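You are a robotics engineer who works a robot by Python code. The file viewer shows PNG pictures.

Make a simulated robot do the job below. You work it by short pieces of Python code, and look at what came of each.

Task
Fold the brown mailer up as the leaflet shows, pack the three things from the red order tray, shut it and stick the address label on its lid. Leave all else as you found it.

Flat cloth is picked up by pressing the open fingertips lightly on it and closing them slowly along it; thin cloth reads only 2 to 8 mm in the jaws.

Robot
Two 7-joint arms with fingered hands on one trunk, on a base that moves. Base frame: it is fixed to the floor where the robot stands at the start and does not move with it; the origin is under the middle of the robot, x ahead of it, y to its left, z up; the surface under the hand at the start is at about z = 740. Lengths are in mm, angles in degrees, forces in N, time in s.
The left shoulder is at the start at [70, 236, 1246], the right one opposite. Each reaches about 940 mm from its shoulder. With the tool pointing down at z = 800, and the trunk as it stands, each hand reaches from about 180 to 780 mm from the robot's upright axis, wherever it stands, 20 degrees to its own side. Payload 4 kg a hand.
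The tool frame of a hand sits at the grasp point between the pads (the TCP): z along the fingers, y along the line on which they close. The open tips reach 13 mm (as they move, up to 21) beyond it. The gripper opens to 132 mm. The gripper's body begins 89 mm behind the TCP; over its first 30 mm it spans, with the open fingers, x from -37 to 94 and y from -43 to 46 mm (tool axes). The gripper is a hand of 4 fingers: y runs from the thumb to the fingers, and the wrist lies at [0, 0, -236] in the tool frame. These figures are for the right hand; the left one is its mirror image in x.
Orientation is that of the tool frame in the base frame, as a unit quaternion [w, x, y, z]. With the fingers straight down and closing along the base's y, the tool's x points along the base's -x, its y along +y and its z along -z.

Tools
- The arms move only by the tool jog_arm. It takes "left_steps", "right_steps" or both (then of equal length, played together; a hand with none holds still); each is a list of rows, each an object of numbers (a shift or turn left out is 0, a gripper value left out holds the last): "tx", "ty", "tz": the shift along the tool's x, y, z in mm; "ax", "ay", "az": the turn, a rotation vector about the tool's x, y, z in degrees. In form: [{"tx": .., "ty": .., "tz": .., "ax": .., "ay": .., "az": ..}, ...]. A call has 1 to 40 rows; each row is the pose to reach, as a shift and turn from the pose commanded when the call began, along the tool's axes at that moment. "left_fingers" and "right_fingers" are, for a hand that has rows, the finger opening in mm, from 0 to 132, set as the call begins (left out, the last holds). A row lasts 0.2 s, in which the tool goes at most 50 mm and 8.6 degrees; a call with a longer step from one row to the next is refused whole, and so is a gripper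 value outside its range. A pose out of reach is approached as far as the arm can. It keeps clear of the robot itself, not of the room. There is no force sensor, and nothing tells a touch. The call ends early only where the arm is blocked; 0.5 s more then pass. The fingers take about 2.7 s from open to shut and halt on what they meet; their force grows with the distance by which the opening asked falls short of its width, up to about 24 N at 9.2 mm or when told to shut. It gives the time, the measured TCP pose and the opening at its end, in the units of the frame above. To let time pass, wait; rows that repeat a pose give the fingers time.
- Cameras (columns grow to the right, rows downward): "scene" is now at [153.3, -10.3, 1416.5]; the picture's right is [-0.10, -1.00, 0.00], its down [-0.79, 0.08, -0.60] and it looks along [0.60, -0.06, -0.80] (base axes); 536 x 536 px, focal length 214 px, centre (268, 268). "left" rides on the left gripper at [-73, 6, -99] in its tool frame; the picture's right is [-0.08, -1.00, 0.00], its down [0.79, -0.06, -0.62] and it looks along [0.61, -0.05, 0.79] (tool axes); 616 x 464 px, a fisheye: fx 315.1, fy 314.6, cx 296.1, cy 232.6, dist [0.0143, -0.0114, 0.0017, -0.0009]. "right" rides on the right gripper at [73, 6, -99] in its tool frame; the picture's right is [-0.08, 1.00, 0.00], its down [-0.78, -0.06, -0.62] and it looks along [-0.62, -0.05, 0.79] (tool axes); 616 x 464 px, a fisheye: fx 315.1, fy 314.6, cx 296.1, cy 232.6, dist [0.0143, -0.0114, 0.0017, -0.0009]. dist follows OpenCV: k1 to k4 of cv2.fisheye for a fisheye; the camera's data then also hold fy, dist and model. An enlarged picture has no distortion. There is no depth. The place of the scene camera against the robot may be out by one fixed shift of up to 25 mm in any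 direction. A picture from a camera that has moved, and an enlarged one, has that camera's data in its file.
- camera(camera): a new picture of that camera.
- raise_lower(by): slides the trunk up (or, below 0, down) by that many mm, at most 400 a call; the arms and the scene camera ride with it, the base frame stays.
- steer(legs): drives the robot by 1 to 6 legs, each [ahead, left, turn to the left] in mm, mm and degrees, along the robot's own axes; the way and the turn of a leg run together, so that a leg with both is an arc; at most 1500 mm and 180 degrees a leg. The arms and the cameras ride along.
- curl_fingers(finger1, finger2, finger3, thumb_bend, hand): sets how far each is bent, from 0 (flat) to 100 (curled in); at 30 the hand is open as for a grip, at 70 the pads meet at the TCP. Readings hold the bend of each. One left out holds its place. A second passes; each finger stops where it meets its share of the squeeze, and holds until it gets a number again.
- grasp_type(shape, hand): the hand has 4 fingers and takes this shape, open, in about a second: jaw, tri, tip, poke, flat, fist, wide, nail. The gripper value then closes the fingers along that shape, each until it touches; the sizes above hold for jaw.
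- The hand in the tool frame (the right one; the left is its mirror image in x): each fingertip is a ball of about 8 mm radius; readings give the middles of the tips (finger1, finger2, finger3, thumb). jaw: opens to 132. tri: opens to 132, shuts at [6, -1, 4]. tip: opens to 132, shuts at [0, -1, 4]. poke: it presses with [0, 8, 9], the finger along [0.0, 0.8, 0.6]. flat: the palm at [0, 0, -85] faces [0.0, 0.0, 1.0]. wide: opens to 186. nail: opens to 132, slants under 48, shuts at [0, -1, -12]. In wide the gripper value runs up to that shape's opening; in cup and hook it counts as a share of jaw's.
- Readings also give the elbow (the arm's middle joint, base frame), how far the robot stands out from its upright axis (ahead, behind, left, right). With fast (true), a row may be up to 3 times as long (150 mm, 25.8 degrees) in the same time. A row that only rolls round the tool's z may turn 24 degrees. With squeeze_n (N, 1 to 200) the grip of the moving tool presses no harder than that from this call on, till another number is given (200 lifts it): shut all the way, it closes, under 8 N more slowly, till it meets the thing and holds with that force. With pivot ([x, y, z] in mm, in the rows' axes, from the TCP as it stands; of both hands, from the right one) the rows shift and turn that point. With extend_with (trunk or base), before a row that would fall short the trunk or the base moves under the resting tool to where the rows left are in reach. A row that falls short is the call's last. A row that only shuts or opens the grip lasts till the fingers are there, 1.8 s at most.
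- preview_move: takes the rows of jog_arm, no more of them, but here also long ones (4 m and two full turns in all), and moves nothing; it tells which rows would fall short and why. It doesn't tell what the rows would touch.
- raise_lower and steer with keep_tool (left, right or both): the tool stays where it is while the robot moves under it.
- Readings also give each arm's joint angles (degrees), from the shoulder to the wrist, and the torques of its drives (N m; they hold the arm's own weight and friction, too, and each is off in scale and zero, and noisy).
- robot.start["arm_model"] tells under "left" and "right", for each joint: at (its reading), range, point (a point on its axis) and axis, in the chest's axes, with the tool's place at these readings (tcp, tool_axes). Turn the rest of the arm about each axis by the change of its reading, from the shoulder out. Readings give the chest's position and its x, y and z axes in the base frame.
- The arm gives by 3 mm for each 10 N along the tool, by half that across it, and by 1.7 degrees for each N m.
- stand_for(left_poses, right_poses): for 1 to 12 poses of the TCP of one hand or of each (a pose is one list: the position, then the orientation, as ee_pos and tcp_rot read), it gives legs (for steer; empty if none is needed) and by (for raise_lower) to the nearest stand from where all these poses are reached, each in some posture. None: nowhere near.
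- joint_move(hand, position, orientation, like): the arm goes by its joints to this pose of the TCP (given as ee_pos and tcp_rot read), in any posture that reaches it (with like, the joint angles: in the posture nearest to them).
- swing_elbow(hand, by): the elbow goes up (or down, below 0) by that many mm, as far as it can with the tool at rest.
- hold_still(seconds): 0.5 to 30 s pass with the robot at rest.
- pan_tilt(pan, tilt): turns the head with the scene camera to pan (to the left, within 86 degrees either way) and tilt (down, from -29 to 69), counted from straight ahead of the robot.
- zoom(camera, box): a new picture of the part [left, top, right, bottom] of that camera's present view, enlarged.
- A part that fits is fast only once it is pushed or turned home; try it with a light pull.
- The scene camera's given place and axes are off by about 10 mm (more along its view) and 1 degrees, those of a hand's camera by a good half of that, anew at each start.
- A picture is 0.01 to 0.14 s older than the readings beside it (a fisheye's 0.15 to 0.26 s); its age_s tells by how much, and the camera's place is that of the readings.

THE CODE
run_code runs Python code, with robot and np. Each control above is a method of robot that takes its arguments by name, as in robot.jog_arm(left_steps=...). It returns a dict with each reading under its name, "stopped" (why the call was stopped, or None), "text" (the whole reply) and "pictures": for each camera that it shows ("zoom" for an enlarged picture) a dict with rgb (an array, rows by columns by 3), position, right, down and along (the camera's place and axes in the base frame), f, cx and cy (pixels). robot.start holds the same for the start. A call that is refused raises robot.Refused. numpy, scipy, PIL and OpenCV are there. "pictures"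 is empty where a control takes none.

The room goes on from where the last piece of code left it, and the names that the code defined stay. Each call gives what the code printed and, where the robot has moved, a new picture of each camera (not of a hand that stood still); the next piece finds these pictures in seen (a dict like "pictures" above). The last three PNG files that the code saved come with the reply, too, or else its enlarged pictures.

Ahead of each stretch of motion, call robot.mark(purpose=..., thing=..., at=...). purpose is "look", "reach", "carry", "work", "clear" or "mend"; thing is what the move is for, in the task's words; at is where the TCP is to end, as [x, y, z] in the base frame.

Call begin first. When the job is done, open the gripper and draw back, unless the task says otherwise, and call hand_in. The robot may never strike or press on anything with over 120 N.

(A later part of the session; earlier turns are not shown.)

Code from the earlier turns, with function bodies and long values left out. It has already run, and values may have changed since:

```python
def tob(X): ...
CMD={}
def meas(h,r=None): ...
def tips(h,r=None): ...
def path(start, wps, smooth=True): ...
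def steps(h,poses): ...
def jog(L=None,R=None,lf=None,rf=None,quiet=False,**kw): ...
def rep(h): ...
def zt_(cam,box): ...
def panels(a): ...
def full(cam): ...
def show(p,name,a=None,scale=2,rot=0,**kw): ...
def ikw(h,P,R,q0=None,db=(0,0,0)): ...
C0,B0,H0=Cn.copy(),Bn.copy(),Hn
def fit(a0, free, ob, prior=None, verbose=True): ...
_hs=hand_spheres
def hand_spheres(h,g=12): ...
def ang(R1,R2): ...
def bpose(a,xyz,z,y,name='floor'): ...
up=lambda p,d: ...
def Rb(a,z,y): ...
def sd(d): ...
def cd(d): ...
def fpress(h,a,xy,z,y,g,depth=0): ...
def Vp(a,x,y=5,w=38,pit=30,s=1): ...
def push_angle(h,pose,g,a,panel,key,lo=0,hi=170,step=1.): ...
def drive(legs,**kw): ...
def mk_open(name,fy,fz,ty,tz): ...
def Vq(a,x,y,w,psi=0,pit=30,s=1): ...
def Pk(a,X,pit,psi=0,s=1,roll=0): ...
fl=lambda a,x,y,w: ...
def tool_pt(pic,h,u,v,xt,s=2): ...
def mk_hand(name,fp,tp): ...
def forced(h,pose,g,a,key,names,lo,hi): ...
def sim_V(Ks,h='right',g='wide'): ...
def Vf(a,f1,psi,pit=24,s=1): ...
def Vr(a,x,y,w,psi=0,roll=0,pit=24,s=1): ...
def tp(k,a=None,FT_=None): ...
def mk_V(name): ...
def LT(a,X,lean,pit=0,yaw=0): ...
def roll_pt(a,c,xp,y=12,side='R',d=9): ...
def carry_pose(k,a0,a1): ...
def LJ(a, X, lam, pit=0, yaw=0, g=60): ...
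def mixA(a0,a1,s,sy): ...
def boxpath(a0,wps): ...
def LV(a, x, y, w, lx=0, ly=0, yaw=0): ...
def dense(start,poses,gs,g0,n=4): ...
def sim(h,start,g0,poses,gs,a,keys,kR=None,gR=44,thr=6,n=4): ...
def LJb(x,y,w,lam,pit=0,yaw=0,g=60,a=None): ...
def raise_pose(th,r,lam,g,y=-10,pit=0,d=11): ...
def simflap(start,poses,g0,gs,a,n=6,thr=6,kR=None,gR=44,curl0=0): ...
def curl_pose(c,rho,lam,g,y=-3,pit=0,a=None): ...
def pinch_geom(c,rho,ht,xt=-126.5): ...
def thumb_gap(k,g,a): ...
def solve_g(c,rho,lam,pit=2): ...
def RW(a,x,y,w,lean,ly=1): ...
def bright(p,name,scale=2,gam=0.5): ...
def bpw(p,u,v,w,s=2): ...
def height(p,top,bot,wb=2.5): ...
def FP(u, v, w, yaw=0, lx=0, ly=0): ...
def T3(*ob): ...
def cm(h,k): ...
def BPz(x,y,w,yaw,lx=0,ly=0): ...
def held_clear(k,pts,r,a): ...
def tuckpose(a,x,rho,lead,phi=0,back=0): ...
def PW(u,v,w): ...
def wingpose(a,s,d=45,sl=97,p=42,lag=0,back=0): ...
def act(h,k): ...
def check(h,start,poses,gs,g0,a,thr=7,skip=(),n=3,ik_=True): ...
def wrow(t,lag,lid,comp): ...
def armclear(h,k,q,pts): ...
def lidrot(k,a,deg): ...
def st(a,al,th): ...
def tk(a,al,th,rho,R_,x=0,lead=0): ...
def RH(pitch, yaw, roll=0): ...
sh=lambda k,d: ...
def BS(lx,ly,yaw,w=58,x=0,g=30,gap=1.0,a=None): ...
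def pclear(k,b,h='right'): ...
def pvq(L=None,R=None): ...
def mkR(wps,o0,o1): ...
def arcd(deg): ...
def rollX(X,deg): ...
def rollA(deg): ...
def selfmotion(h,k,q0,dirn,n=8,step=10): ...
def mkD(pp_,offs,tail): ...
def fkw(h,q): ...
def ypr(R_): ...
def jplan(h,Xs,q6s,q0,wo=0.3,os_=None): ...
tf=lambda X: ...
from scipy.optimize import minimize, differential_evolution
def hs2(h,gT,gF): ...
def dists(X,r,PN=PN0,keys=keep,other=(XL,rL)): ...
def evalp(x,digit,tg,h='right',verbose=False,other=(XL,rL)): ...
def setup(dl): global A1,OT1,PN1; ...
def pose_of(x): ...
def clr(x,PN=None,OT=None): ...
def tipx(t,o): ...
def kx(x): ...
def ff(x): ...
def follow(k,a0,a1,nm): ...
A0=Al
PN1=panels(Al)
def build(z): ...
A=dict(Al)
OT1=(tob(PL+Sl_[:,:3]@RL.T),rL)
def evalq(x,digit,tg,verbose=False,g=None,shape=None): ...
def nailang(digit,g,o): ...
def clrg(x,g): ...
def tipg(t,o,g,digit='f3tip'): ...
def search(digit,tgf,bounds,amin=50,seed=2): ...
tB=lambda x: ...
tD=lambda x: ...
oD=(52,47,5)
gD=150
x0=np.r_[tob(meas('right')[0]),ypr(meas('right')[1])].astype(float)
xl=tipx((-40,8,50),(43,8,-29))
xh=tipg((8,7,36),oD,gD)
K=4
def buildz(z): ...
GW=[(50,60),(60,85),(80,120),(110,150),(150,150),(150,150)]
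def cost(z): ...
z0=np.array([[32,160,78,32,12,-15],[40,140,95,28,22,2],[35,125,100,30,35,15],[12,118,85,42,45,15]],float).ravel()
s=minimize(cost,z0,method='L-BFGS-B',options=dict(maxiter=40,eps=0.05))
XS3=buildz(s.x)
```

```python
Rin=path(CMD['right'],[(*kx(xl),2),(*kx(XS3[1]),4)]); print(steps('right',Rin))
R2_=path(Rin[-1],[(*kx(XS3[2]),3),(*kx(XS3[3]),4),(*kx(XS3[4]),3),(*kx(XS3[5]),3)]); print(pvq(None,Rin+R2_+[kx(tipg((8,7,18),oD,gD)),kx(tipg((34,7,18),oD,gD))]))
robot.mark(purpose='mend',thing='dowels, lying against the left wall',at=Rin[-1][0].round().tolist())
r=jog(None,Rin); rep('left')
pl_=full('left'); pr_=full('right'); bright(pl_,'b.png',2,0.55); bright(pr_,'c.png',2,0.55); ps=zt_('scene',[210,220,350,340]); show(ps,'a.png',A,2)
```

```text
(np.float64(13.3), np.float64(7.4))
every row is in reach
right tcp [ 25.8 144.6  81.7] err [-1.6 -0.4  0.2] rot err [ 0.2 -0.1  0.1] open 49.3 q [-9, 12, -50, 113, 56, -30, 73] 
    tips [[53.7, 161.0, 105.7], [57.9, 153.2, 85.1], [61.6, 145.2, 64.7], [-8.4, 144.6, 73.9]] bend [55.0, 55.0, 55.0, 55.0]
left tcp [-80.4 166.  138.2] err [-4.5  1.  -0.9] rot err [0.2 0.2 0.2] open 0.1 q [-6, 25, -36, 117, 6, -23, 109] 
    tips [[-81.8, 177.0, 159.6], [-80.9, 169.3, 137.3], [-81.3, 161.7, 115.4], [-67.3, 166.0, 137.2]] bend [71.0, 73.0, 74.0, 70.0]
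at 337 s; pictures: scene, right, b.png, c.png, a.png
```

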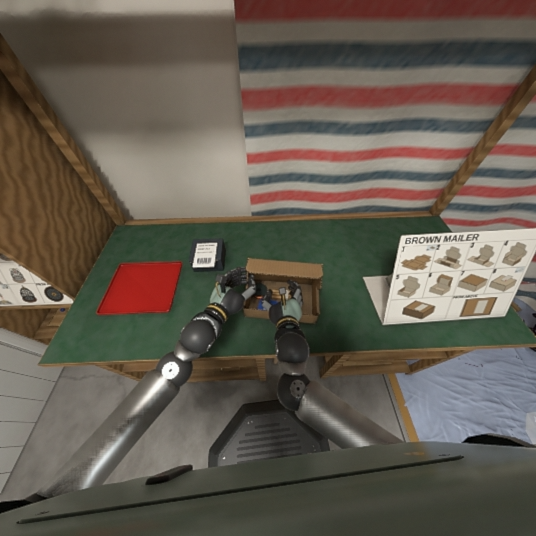

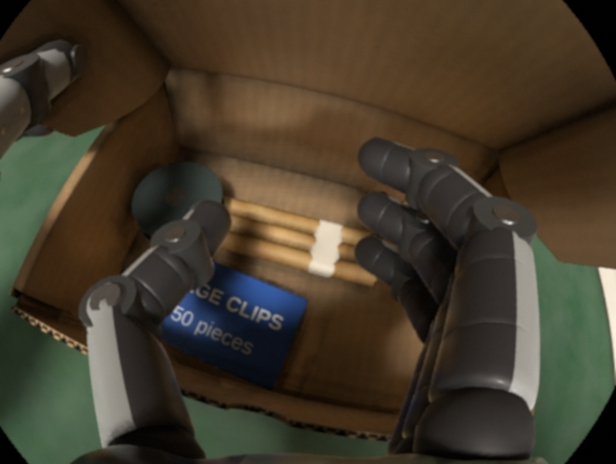

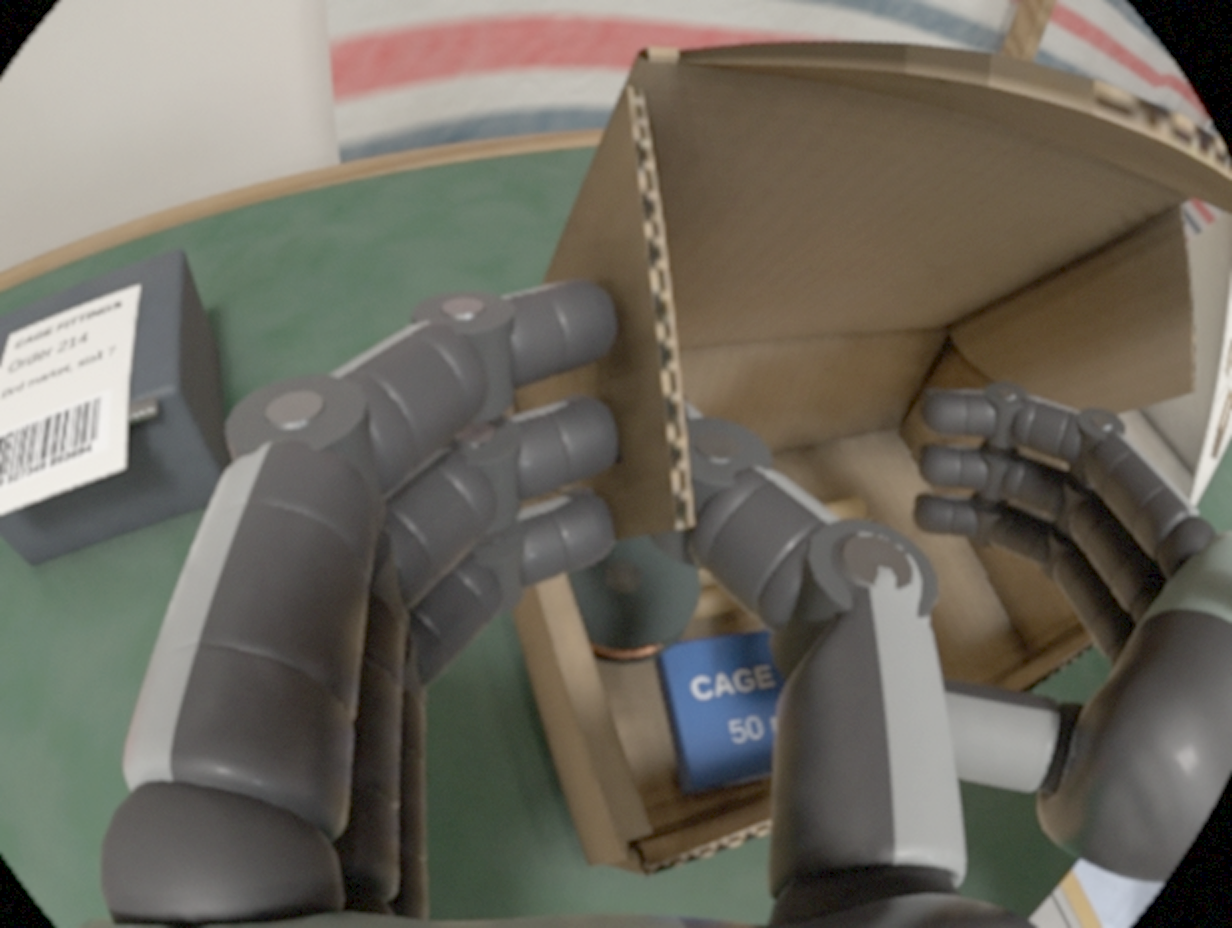

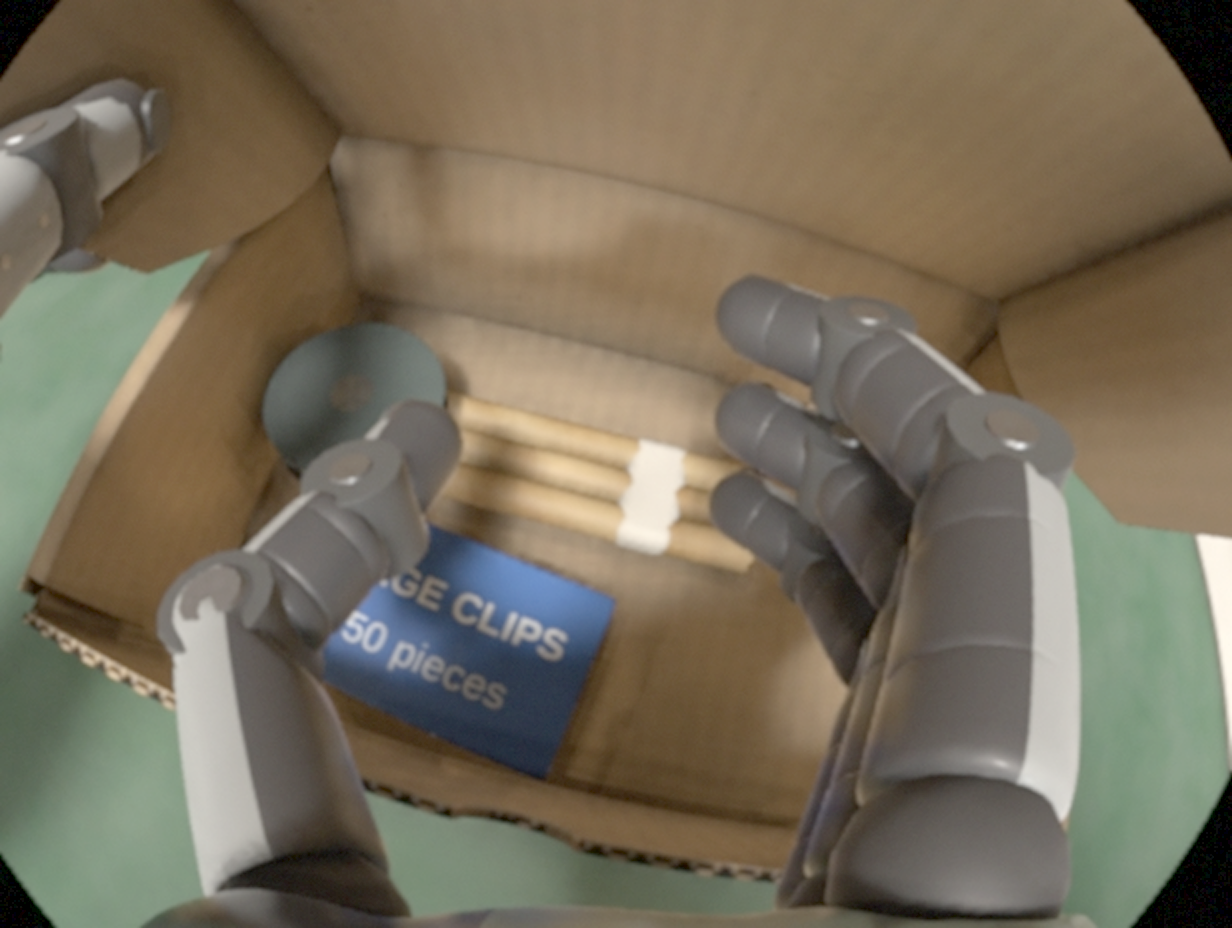

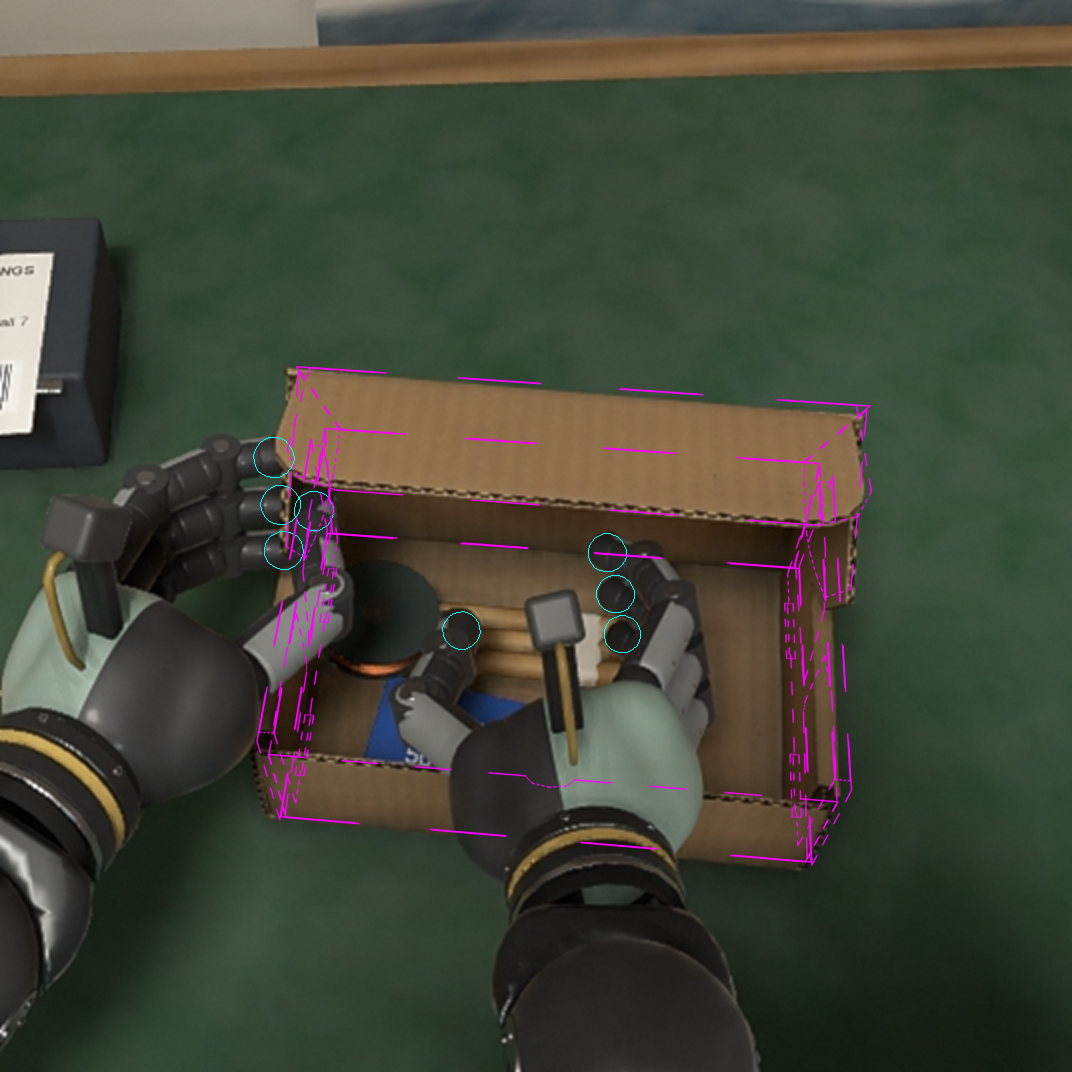

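```python
ob=[(ps,2,'lid',-107,300,288,370),(ps,2,'lid',107,300,861,416),(ps,2,'tuck',-82,370,312,483),(ps,2,'tuck',82,370,825,525),(ps,2,'F',114.5,-150.5,826,803),(ps,2,'floor',117,-76,803,868),(ps,2,'floor',-117,-76,276,817),
(pl_,2,'lid',-107,300,644,54),(pl_,2,'wL',-172.5,271,683,527),(pl_,2,'B',110,151,947,326),(pl_,2,'floor',110,76,903,430),(pl_,2,'wR',172.5,271,1193,393),(pl_,2,'F',-114.5,-150.5,647,872),
(pr_,2,'B',-110,151,340,136),(pr_,2,'B',110,151,1000,301),(pr_,2,'floor',-110,76,363,297),(pr_,2,'F',-114.5,-150.5,26,618),(pr_,2,'wR',172.5,215,1120,523),(pr_,2,'wL',-172.5,215,150,272)]
A=fit(A,['u','v','yaw','lid','tuck','wL','wR','B','F'],ob,prior={'B':3,'F':3}); A0=dict(A); PN1=panels(A)
print('band',tf(T3((pr_,652,497),(ps,583,650))[0])); 
for w in (13,16): print(w,[tf(bpw(pr_,u,v,w)).round().tolist() for u,v in ((560,430),(560,468),(555,508))],'blue',[tf(bpw(pr_,u,v,w)).round().tolist() for u,v in ((614,599),(545,776))])
xh=tipg((6,10,35),oD,gD); XS3[5]=xh; XS3[2:5,:2]+=[-2,-2]
R2_=path(CMD['right'],[(*kx(XS3[2]),3),(*kx(XS3[3]),5),(*kx(XS3[4]),3),(*kx(XS3[5]),3)]); print(steps('right',R2_))
for i,k in enumerate(R2_):
    x=np.r_[tob(act('right',k)[0]),ypr(k[1])]; print(i,[(lambda c:(c[1][c[0].argmin()],c[2][c[0].argmin()],round(float(c[0].min()))))(clrg(x,min(150,50+v*i))) for v in (6,10,14)])
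```

```text
{'u': 32.4, 'v': 154.0, 'yaw': -8.8, 'lid': 34.5, 'tuck': 41.4, 'wL': 89.6, 'wR': 83.0, 'B': 84.3, 'F': 85.5} res [0.7, 1.9, 4.0, 5.1, 2.4, 0.6, 2.6, 0.6, 0.9, 1.3, 4.3, 3.1, 0.8, 2.2, 3.0, 3.2, 1.8, 4.0, 1.3]
band [15.6 11.8 20.5]
13 [[-17.0, 32.0, 13.0], [-14.0, 19.0, 13.0], [-12.0, 5.0, 13.0]] blue [[12.0, -19.0, 13.0], [5.0, -73.0, 13.0]]
16 [[-17.0, 30.0, 16.0], [-13.0, 17.0, 16.0], [-12.0, 4.0, 16.0]] blue [[12.0, -20.0, 16.0], [5.0, -73.0, 16.0]]
(np.float64(19.2), np.float64(5.6))
0 [('F', 'f32', 18), ('F', 'f32', 18), ('F', 'f32', 18)]
1 [('F', 'f31', 21), ('F', 'f31', 21), ('F', 'f31', 21)]
2 [('F', 'f31', 20), ('F', 'f31', 21), ('F', 'f31', 21)]
3 [('F', 'f31', 20), ('F', 'thtip', 20), ('F', 'thtip', 19)]
4 [('F', 'thtip', 18), ('F', 'thtip', 18), ('F', 'thtip', 18)]
5 [('F', 'thtip', 18), ('F', 'thtip', 18), ('F', 'thtip', 19)]
6 [('F', 'thtip', 17), ('F', 'thtip', 20), ('F', 'thtip', 24)]
7 [('F', 'thtip', 18), ('F', 'thtip', 23), ('F', 'f31', 26)]
8 [('F', 'thtip', 13), ('F', 'thtip', 22), ('tuck', 'cam', 22)]
9 [('F', 'thtip', 13), ('F', 'f32', 17), ('F', 'f32', 18)]
10 [('F', 'f32', 15), ('F', 'f32', 17), ('F', 'f32', 17)]
11 [('F', 'f32', 17), ('F', 'f32', 18), ('F', 'f32', 18)]
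12 [('F', 'thtip', 16), ('tuck', 'cam', 21), ('tuck', 'cam', 21)]
13 [('tuck', 'wrist', 9), ('tuck', 'wrist', 9), ('tuck', 'wrist', 9)]
at 337 s; pictures: none, as the robot has not moved
```

```python
robot.mark(purpose='mend',thing='dowels, lying against the left wall',at=R2_[-1][0].round().tolist())
r=jog(None,R2_,rf=150); print([tf(X).tolist() for X in tob(tips('right'))],r['right_fingertips'])
pl_=full('left'); pr_=full('right'); bright(pl_,'b.png',2,0.55); bright(pr_,'c.png',2,0.55); ps=zt_('scene',[210,220,350,340]); show(ps,'a.png',A,2)
```

```text
right tcp [-31.4 116.7  57.5] err [-2.8 -0.7  1. ] rot err [ 0.2 -0.1  0.2] open 148.4 q [14, 28, -36, 115, -53, -53, 155] 
    tips [[16.8, 187.1, 66.6], [28.9, 173.4, 53.1], [41.0, 159.4, 38.8], [-91.5, 57.2, 63.0]] bend [22.0, 22.0, 22.0, 17.0]
[[-20.5, 30.3, 66.3], [-6.4, 18.6, 52.8], [7.7, 6.7, 38.5], [-107.6, -114.6, 62.7]] [[22.5, 82.8, 0.8], [-0.2, 82.9, 0.2], [-23.5, 82.9, 0.1], [-1.0, -84.7, -2.4]]
at 340 s; pictures: scene, right, b.png, c.png, a.png
```

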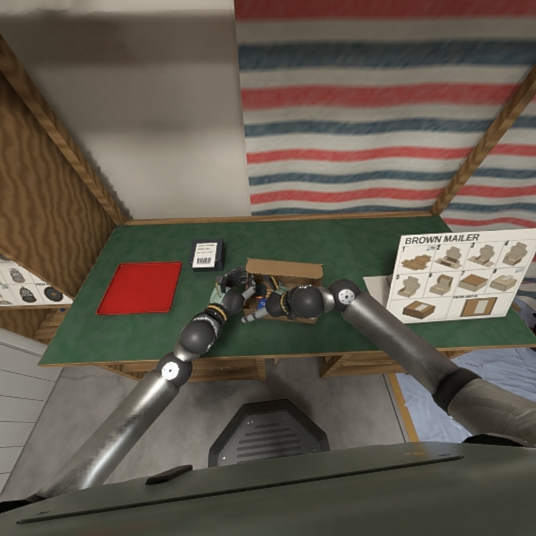

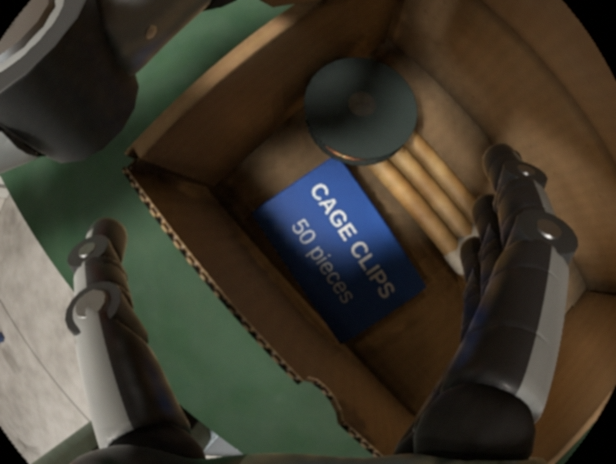

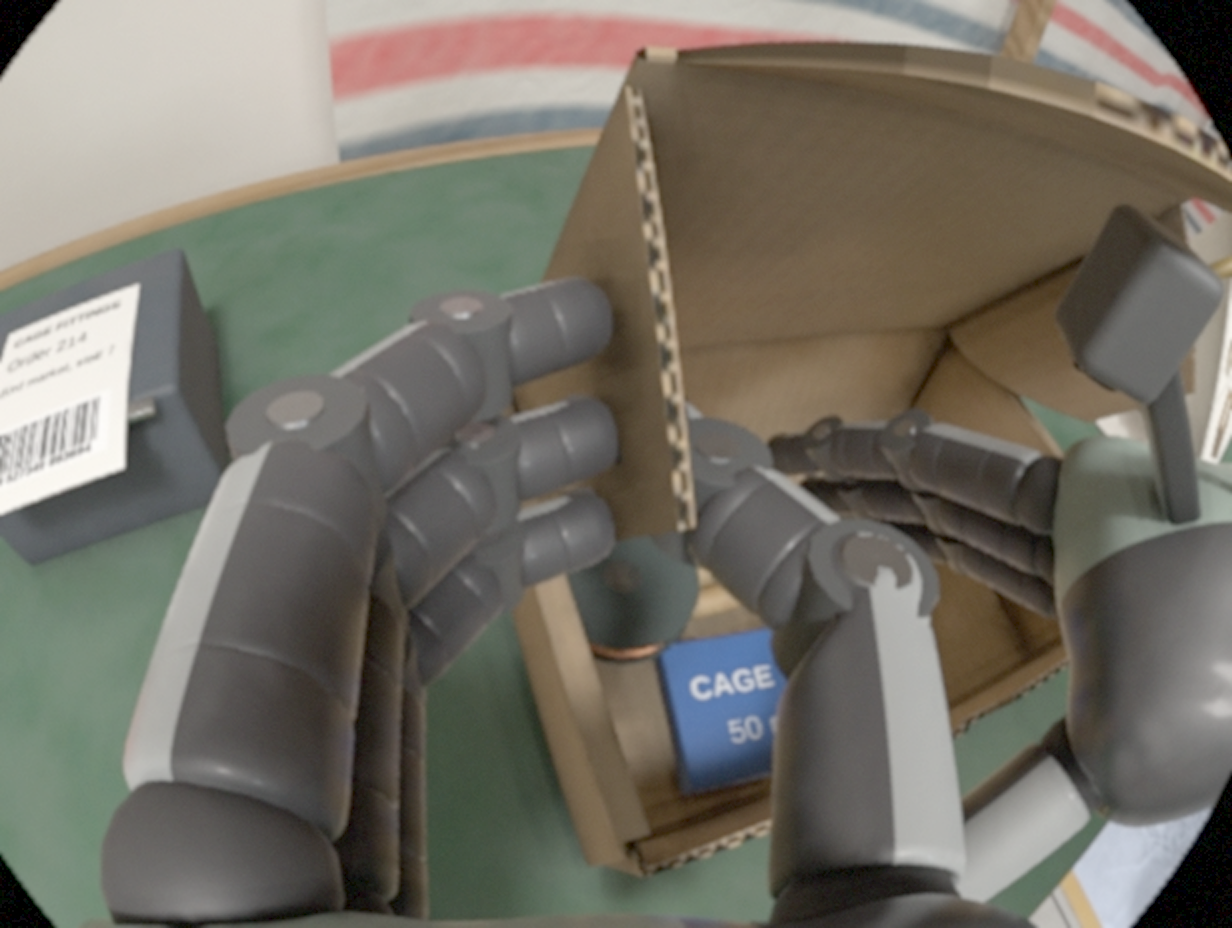

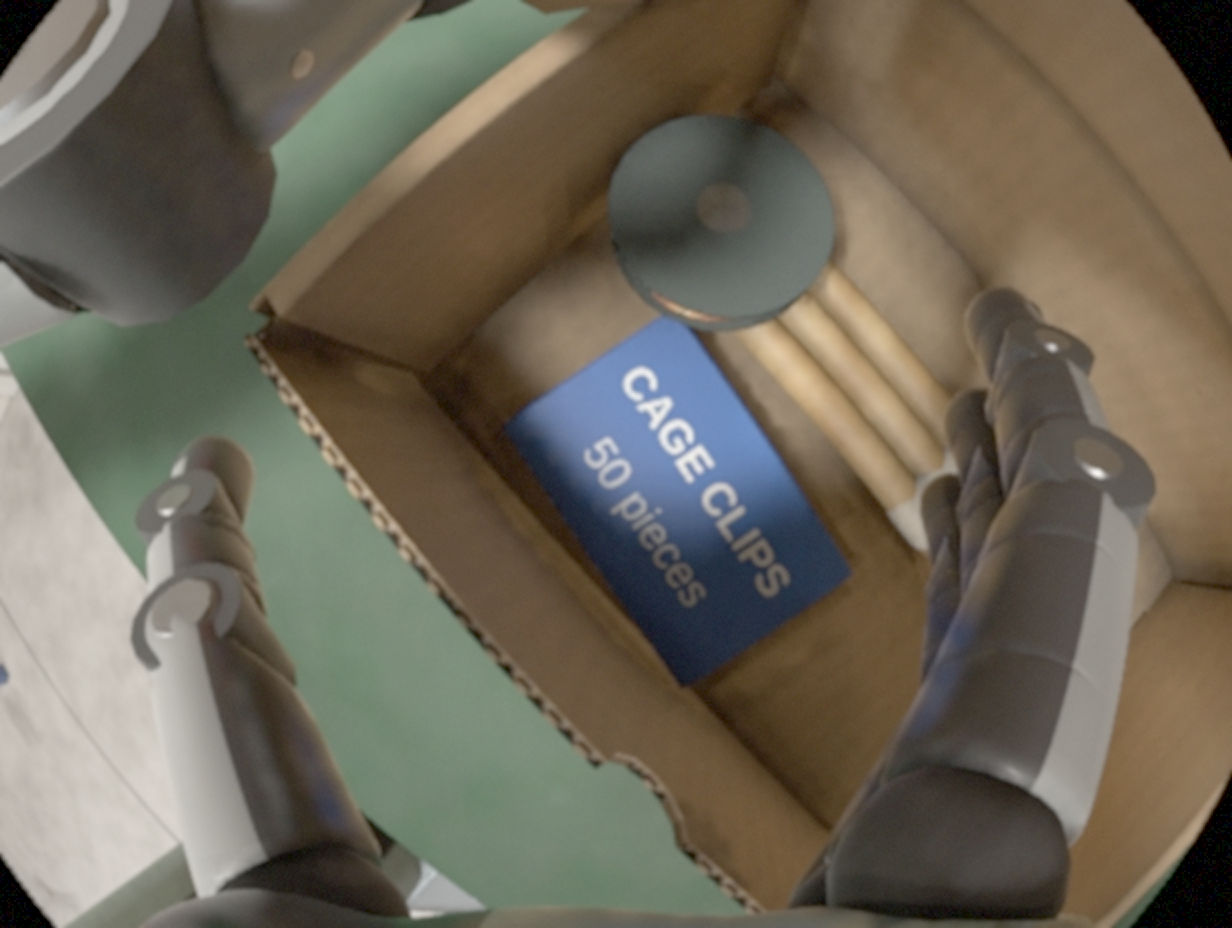

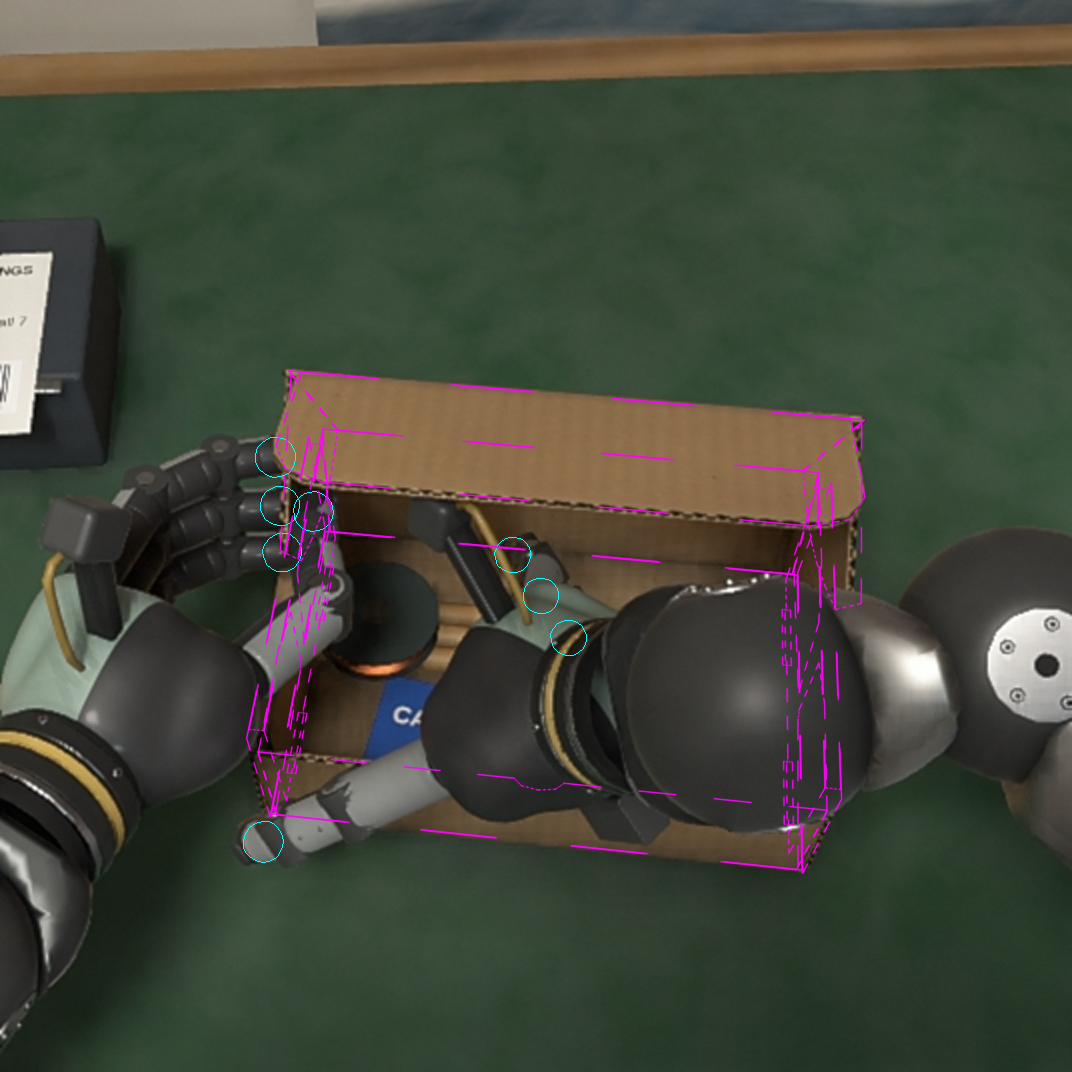

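```python
Tb=panels(A)['floor'][0][:3,:3]; kb=CMD['right']; mv=lambda k,d: sh(k,Tb@np.array(d,float))
Rin=[mv(kb,d) for d in [(-4,2,-8),(-6,4,-16),(-6,4,-19.5),(-3,4,-19.5),(5,4,-19.5),(14,4,-19.5),(22,4,-19.5),(26,4,-19.5)]]
for k in (Rin[2],Rin[-1]):
    c,k_,n_=clrg(np.r_[tob(act('right',k)[0]),ypr(k[1])],150); print([(k_[m],n_[m],round(float(c[m]))) for m in np.argsort(c)[:3]])
print(pvq(None,Rin))
robot.mark(purpose='mend',thing='dowels and spool, draw them clear of the left wall',at=Rin[-1][0].round().tolist())
r=jog(None,Rin); print([tf(X).tolist() for X in tob(tips('right'))])
pl_=full('left'); pr_=full('right'); bright(pl_,'b.png',2,0.55); bright(pr_,'c.png',2,0.55); ps=zt_('scene',[210,220,350,340]); show(ps,'a.png',A,2)
```

```text
[('table', 'f3tip', 8), ('F', 'th2', 12), ('tuck', 'wrist', 13)]
[('table', 'f3tip', 8), ('F', 'th2', 12), ('tuck', 'wrist', 13)]
every row is in reach
right tcp [ -6.1 118.9  39.5] err [-3.7  1.6  2.5] rot err [ 0.6 -0.5  0.4] open 148.7 q [11, 32, -36, 115, -48, -49, 150] 
    tips [[41.8, 189.4, 49.3], [54.1, 175.9, 35.8], [66.3, 162.1, 21.6], [-65.9, 59.1, 44.2]] bend [22.0, 22.0, 22.0, 18.0]
[[3.9, 36.5, 49.0], [18.1, 24.9, 35.5], [32.3, 13.2, 21.3], [-82.6, -108.8, 43.9]]
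at 342 s; pictures: scene, right, b.png, c.png, a.png
```

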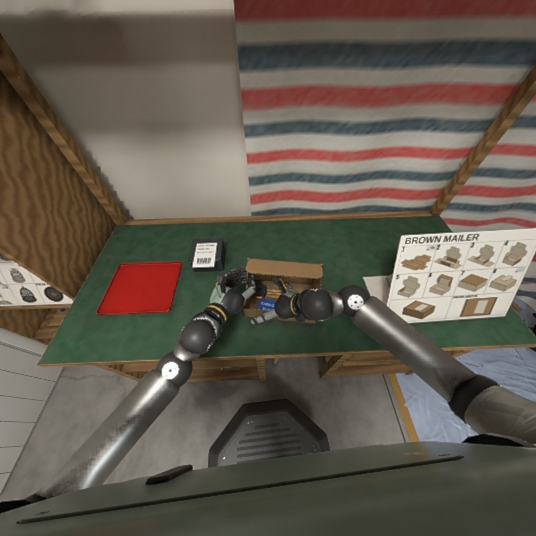

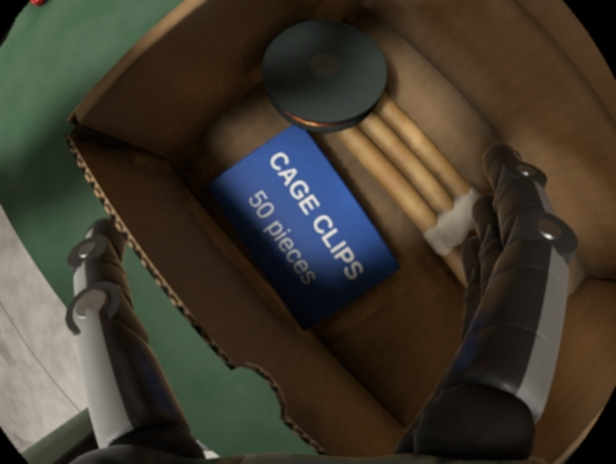

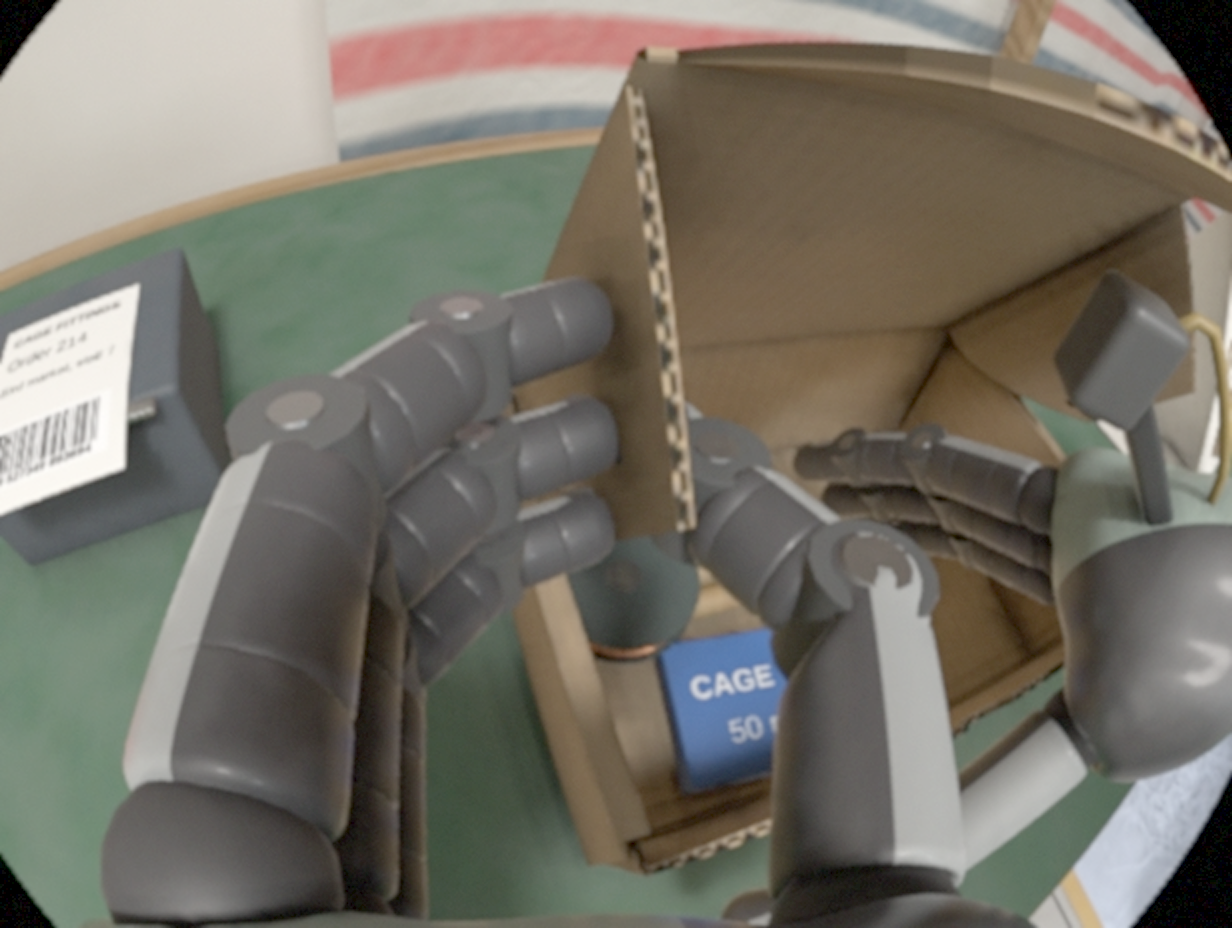

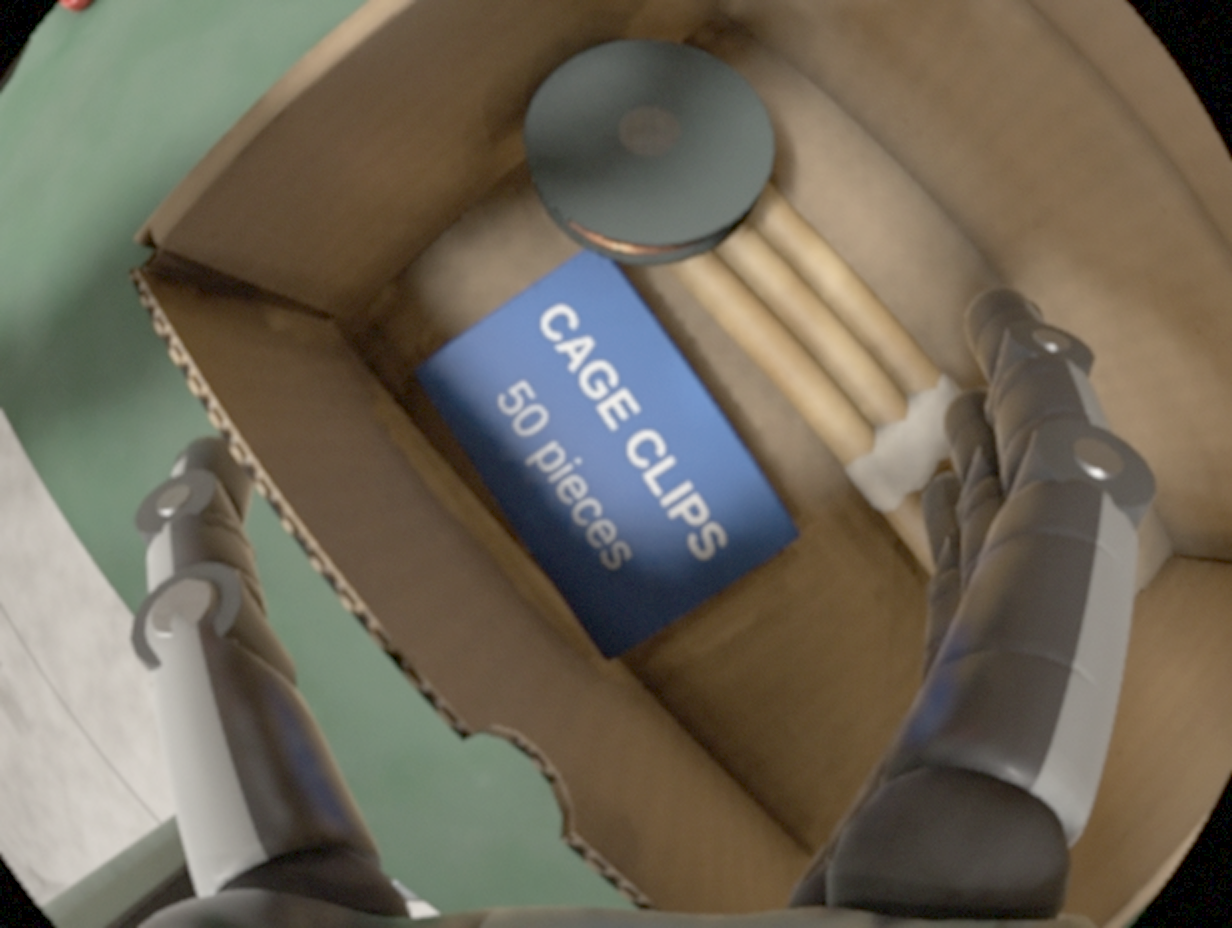

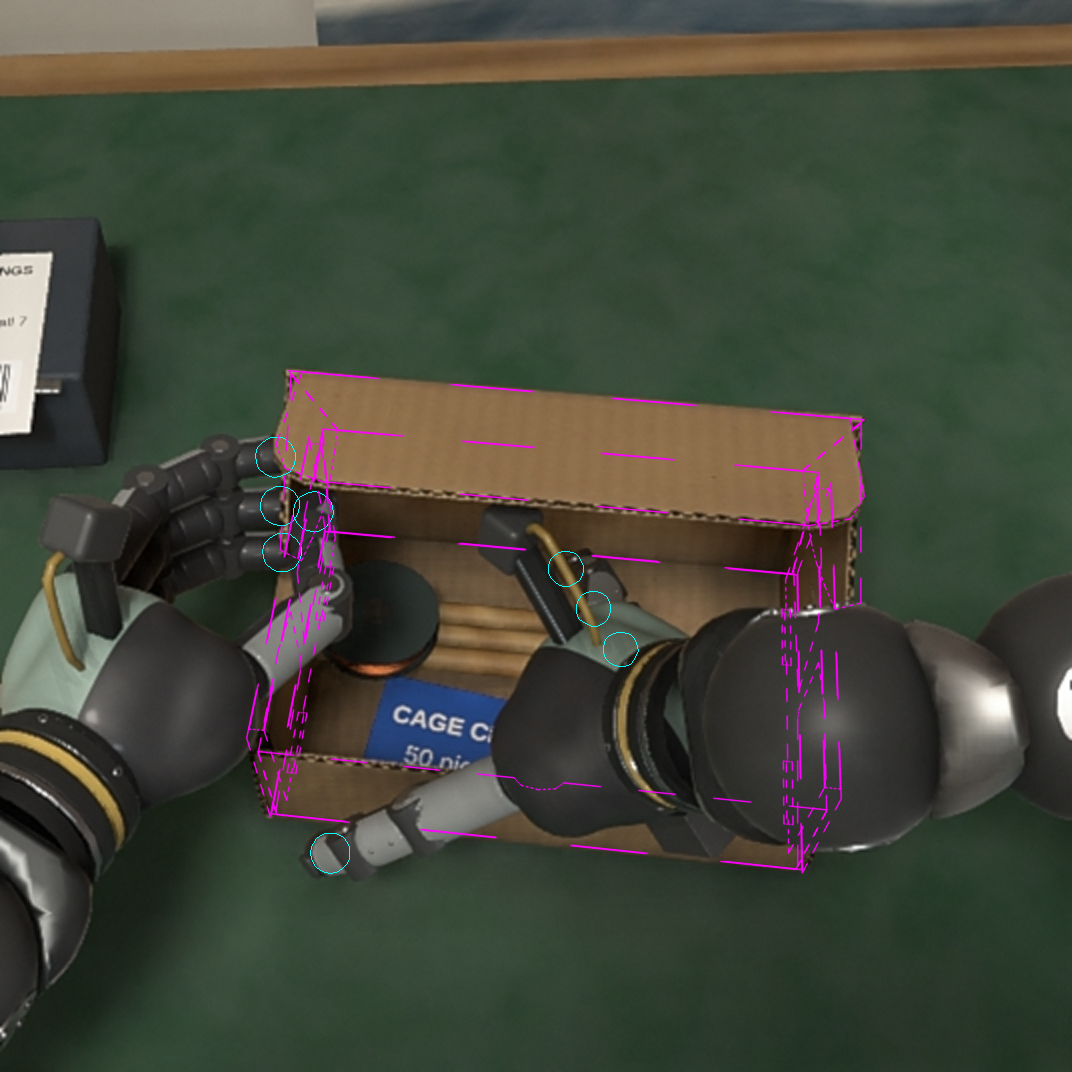

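```python
def hs2(h,gT,gF):
    a,nm=_hs(h,gT); b,_=_hs(h,gF); m=np.array([n[0]=='f' for n in nm]); a[m]=b[m]
    for g,mm,k in ((gT,np.array([n[0]=='t' for n in nm]),6.5),(gF,m,4.8)):
        e=max(0,g-120)/30; a[mm,2]-=k*e**1.3*np.clip((a[mm,2]+88)/93,0,1)
    return a,nm
def evalq(x,digit,tg,verbose=False,g=None):
    S,nm=hs2('right',g,g); R_=B0.T@RH(*x[:3]); i=nm.index(digit); best=1e9; info=[]
    for t in tg:
        P=fl(A0,*t)-R_@S[i,:3]; X=P+S[:,:3]@R_.T; D=dists(X,S[:,3],PN1,other=OT1); D.pop('table')
        mask=np.array([not n.startswith(digit[:2]) for n in nm]); D['things']=np.where(mask,X[:,2]-S[:,3]-16+9,99)
        for k,d in D.items():
            best=min(best,d.min())
            if verbose and d.min()<12: info.append((k,nm[d.argmin()],round(float(d.min()))))
    return (best,P.round(),info) if verbose else best
def search(digit,tg,bounds,seed=2):
    s=differential_evolution(lambda x:-evalq(x,digit,tg,g=x[3]),bounds,seed=seed,maxiter=30,popsize=9,tol=0.01,polish=False); x=s.x
    print(digit,x.round(),round(-s.fun,1),evalq(x,digit,tg,True,x[3])[1:]); return x
t1=[(44,47,13),(44,12,13)]
print('behind dowels')
for b in ([(15,60),(-20,35),(0,70),(40,186)],[(15,70),(35,80),(-10,50),(100,186)],[(10,60),(0,60),(70,130),(40,186)]): search('f3tip',t1,b)
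search('thtip',t1,[(10,60),(-30,60),(-120,-10),(40,186)])
t2=[(20,-33,12.5),(12,-23,12.5)]
print('blue')
for b in ([(25,70),(-20,30),(-20,40),(0,120)],[(25,70),(30,80),(-20,40),(50,186)]): search('f3tip',t2,b)
search('thtip',t2,[(15,70),(-40,60),(-100,0),(30,186)])
```

```text
behind dowels
f3tip [45. 30.  1. 84.] -2.3 (array([ 28., 146.,  34.]), [('F', 'sidebox', 4), ('B', 'f1tip', -2), ('lid', 'cam', -2), ('tuck', 'wrist', 8), ('wR', 'neck', 10), ('F', 'th2', -2)])
f3tip [ 47.  47.   4. 126.] 1.8 (array([ 18., 121.,  36.]), [('F', 'sidebox', 2), ('B', 'f1tip', 2), ('lid', 'cam', 11), ('tuck', 'wrist', 2), ('wR', 'neck', 2), ('F', 'thtip', 2)])
f3tip [ 21.   6.  75. 135.] -8.6 (array([ 78., 185.,  88.]), [('B', 'f1tip', 6), ('lid', 'th2', -9), ('rR', 'f12', 9), ('IR', 'f12', 8), ('wR', 'cam', 1), ('things', 'f2tip', 4), ('F', 'palm', 4), ('lid', 'th1', -9), ('rR', 'f12', 9), ('IR', 'f12', 8), ('wR', 'cam', 5), ('things', 'f2tip', 4)])
thtip [ 37.  -9. -91.  40.] -8.2 (array([ 79., 174.,  39.]), [('B', 'f30', -8), ('lid', 'f31', -3), ('F', 'palm', -8)])
blue
f3tip [57. 21. 10.  1.] 7.4 (array([ 31., 144.,  30.]), [('F', 'f32', 7), ('things', 'f2tip', 10), ('F', 'palm', 11), ('lid', 'cam', 10), ('tuck', 'wrist', 7), ('things', 'f2tip', 10)])
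f3tip [57. 54. -1. 77.] 9.8 (array([  0., 101.,  29.]), [('F', 'palm', 10), ('things', 'thtip', 10), ('F', 'palm', 11), ('tuck', 'wrist', 10), ('things', 'thtip', 10)])
thtip [ 38.  45. -98. 124.] 7.6 (array([  5., 152.,  71.]), [('F', 'th2', 8), ('wR', 'sidebox', 10), ('lid', 'f3tip', 11), ('tuck', 'wrist', 8), ('hand', 'f1tip', 9)])
at 342 s; pictures: none, as the robot has not moved
```

```python
def clrg(x,g):
    S,nm=hs2('right',g,g); P,R_=pose_of(x); X=P+S[:,:3]@R_.T; D=dists(X,S[:,3],PN1,other=OT1); D.pop('table'); return np.array([d.min() for d in D.values()]),list(D),[nm[d.argmin()] for d in D.values()]
def c3(k,g,n=3):
    P,R_=act('right',k); S,nm=hs2('right',g,g); X=tob(P+S[:,:3]@R_.T); D=dists(X,S[:,3],PN1,other=OT1); D.pop('table')
    return sorted([(round(float(d.min())),kk,nm[d.argmin()]) for kk,d in D.items()])[:n]
kb=CMD['right']
Rin=[mv(kb,d) for d in [(1,-3,-1),(6,-7,-1),(13,-11,-1),(20,-15,-1),(25,-18,-1)]]
for k in Rin: print(c3(k,150))
print(pvq(None,Rin))
```

```text
[(12, 'F', 'palm'), (16, 'tuck', 'wrist'), (37, 'rL', 'th0')]
[(11, 'F', 'palm'), (19, 'tuck', 'wrist'), (40, 'rR', 'sidebox')]
[(10, 'F', 'palm'), (23, 'tuck', 'wrist'), (34, 'rR', 'sidebox')]
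[(8, 'F', 'f32'), (27, 'tuck', 'wrist'), (30, 'IR', 'palm')]
[(5, 'F', 'f32'), (26, 'IR', 'palm'), (26, 'rR', 'palm')]
every row is in reach
at 342 s; pictures: scene
```

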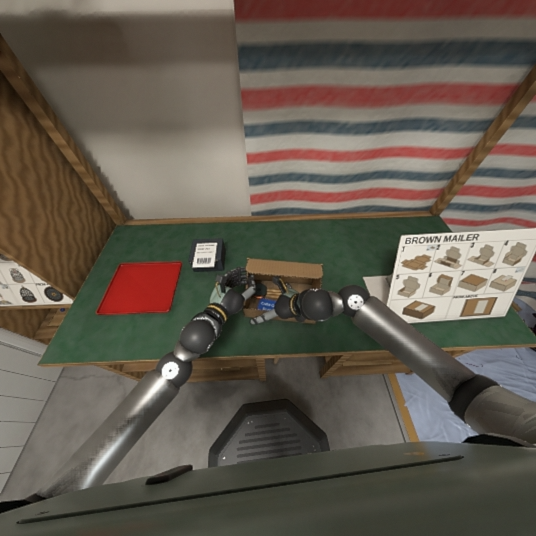

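```python
robot.mark(purpose='mend',thing='dowels and spool, draw them clear of the left wall',at=Rin[3][0].round().tolist())
r=jog(None,Rin[:4]); print([tf(X).tolist() for X in tob(tips('right'))])
pl_=full('left'); pr_=full('right'); bright(pl_,'b.png',2,0.55); bright(pr_,'c.png',2,0.55); ps=zt_('scene',[210,220,350,340]); show(ps,'a.png',A,2)
```

```text
right tcp [ 12.7 100.3  36.5] err [-2.4  0.9  0.5] rot err [ 0.4 -0.4  0.3] open 149.0 q [8, 36, -35, 118, -46, -48, 150] 
    tips [[60.8, 170.8, 46.0], [72.9, 157.2, 32.6], [83.8, 143.4, 18.5], [-47.2, 40.6, 41.5]] bend [22.0, 22.0, 23.0, 18.0]
[[25.5, 20.9, 45.7], [39.6, 9.4, 32.3], [52.4, -2.7, 18.2], [-61.3, -124.2, 41.2]]
at 343 s; pictures: scene, right, b.png, c.png, a.png
```

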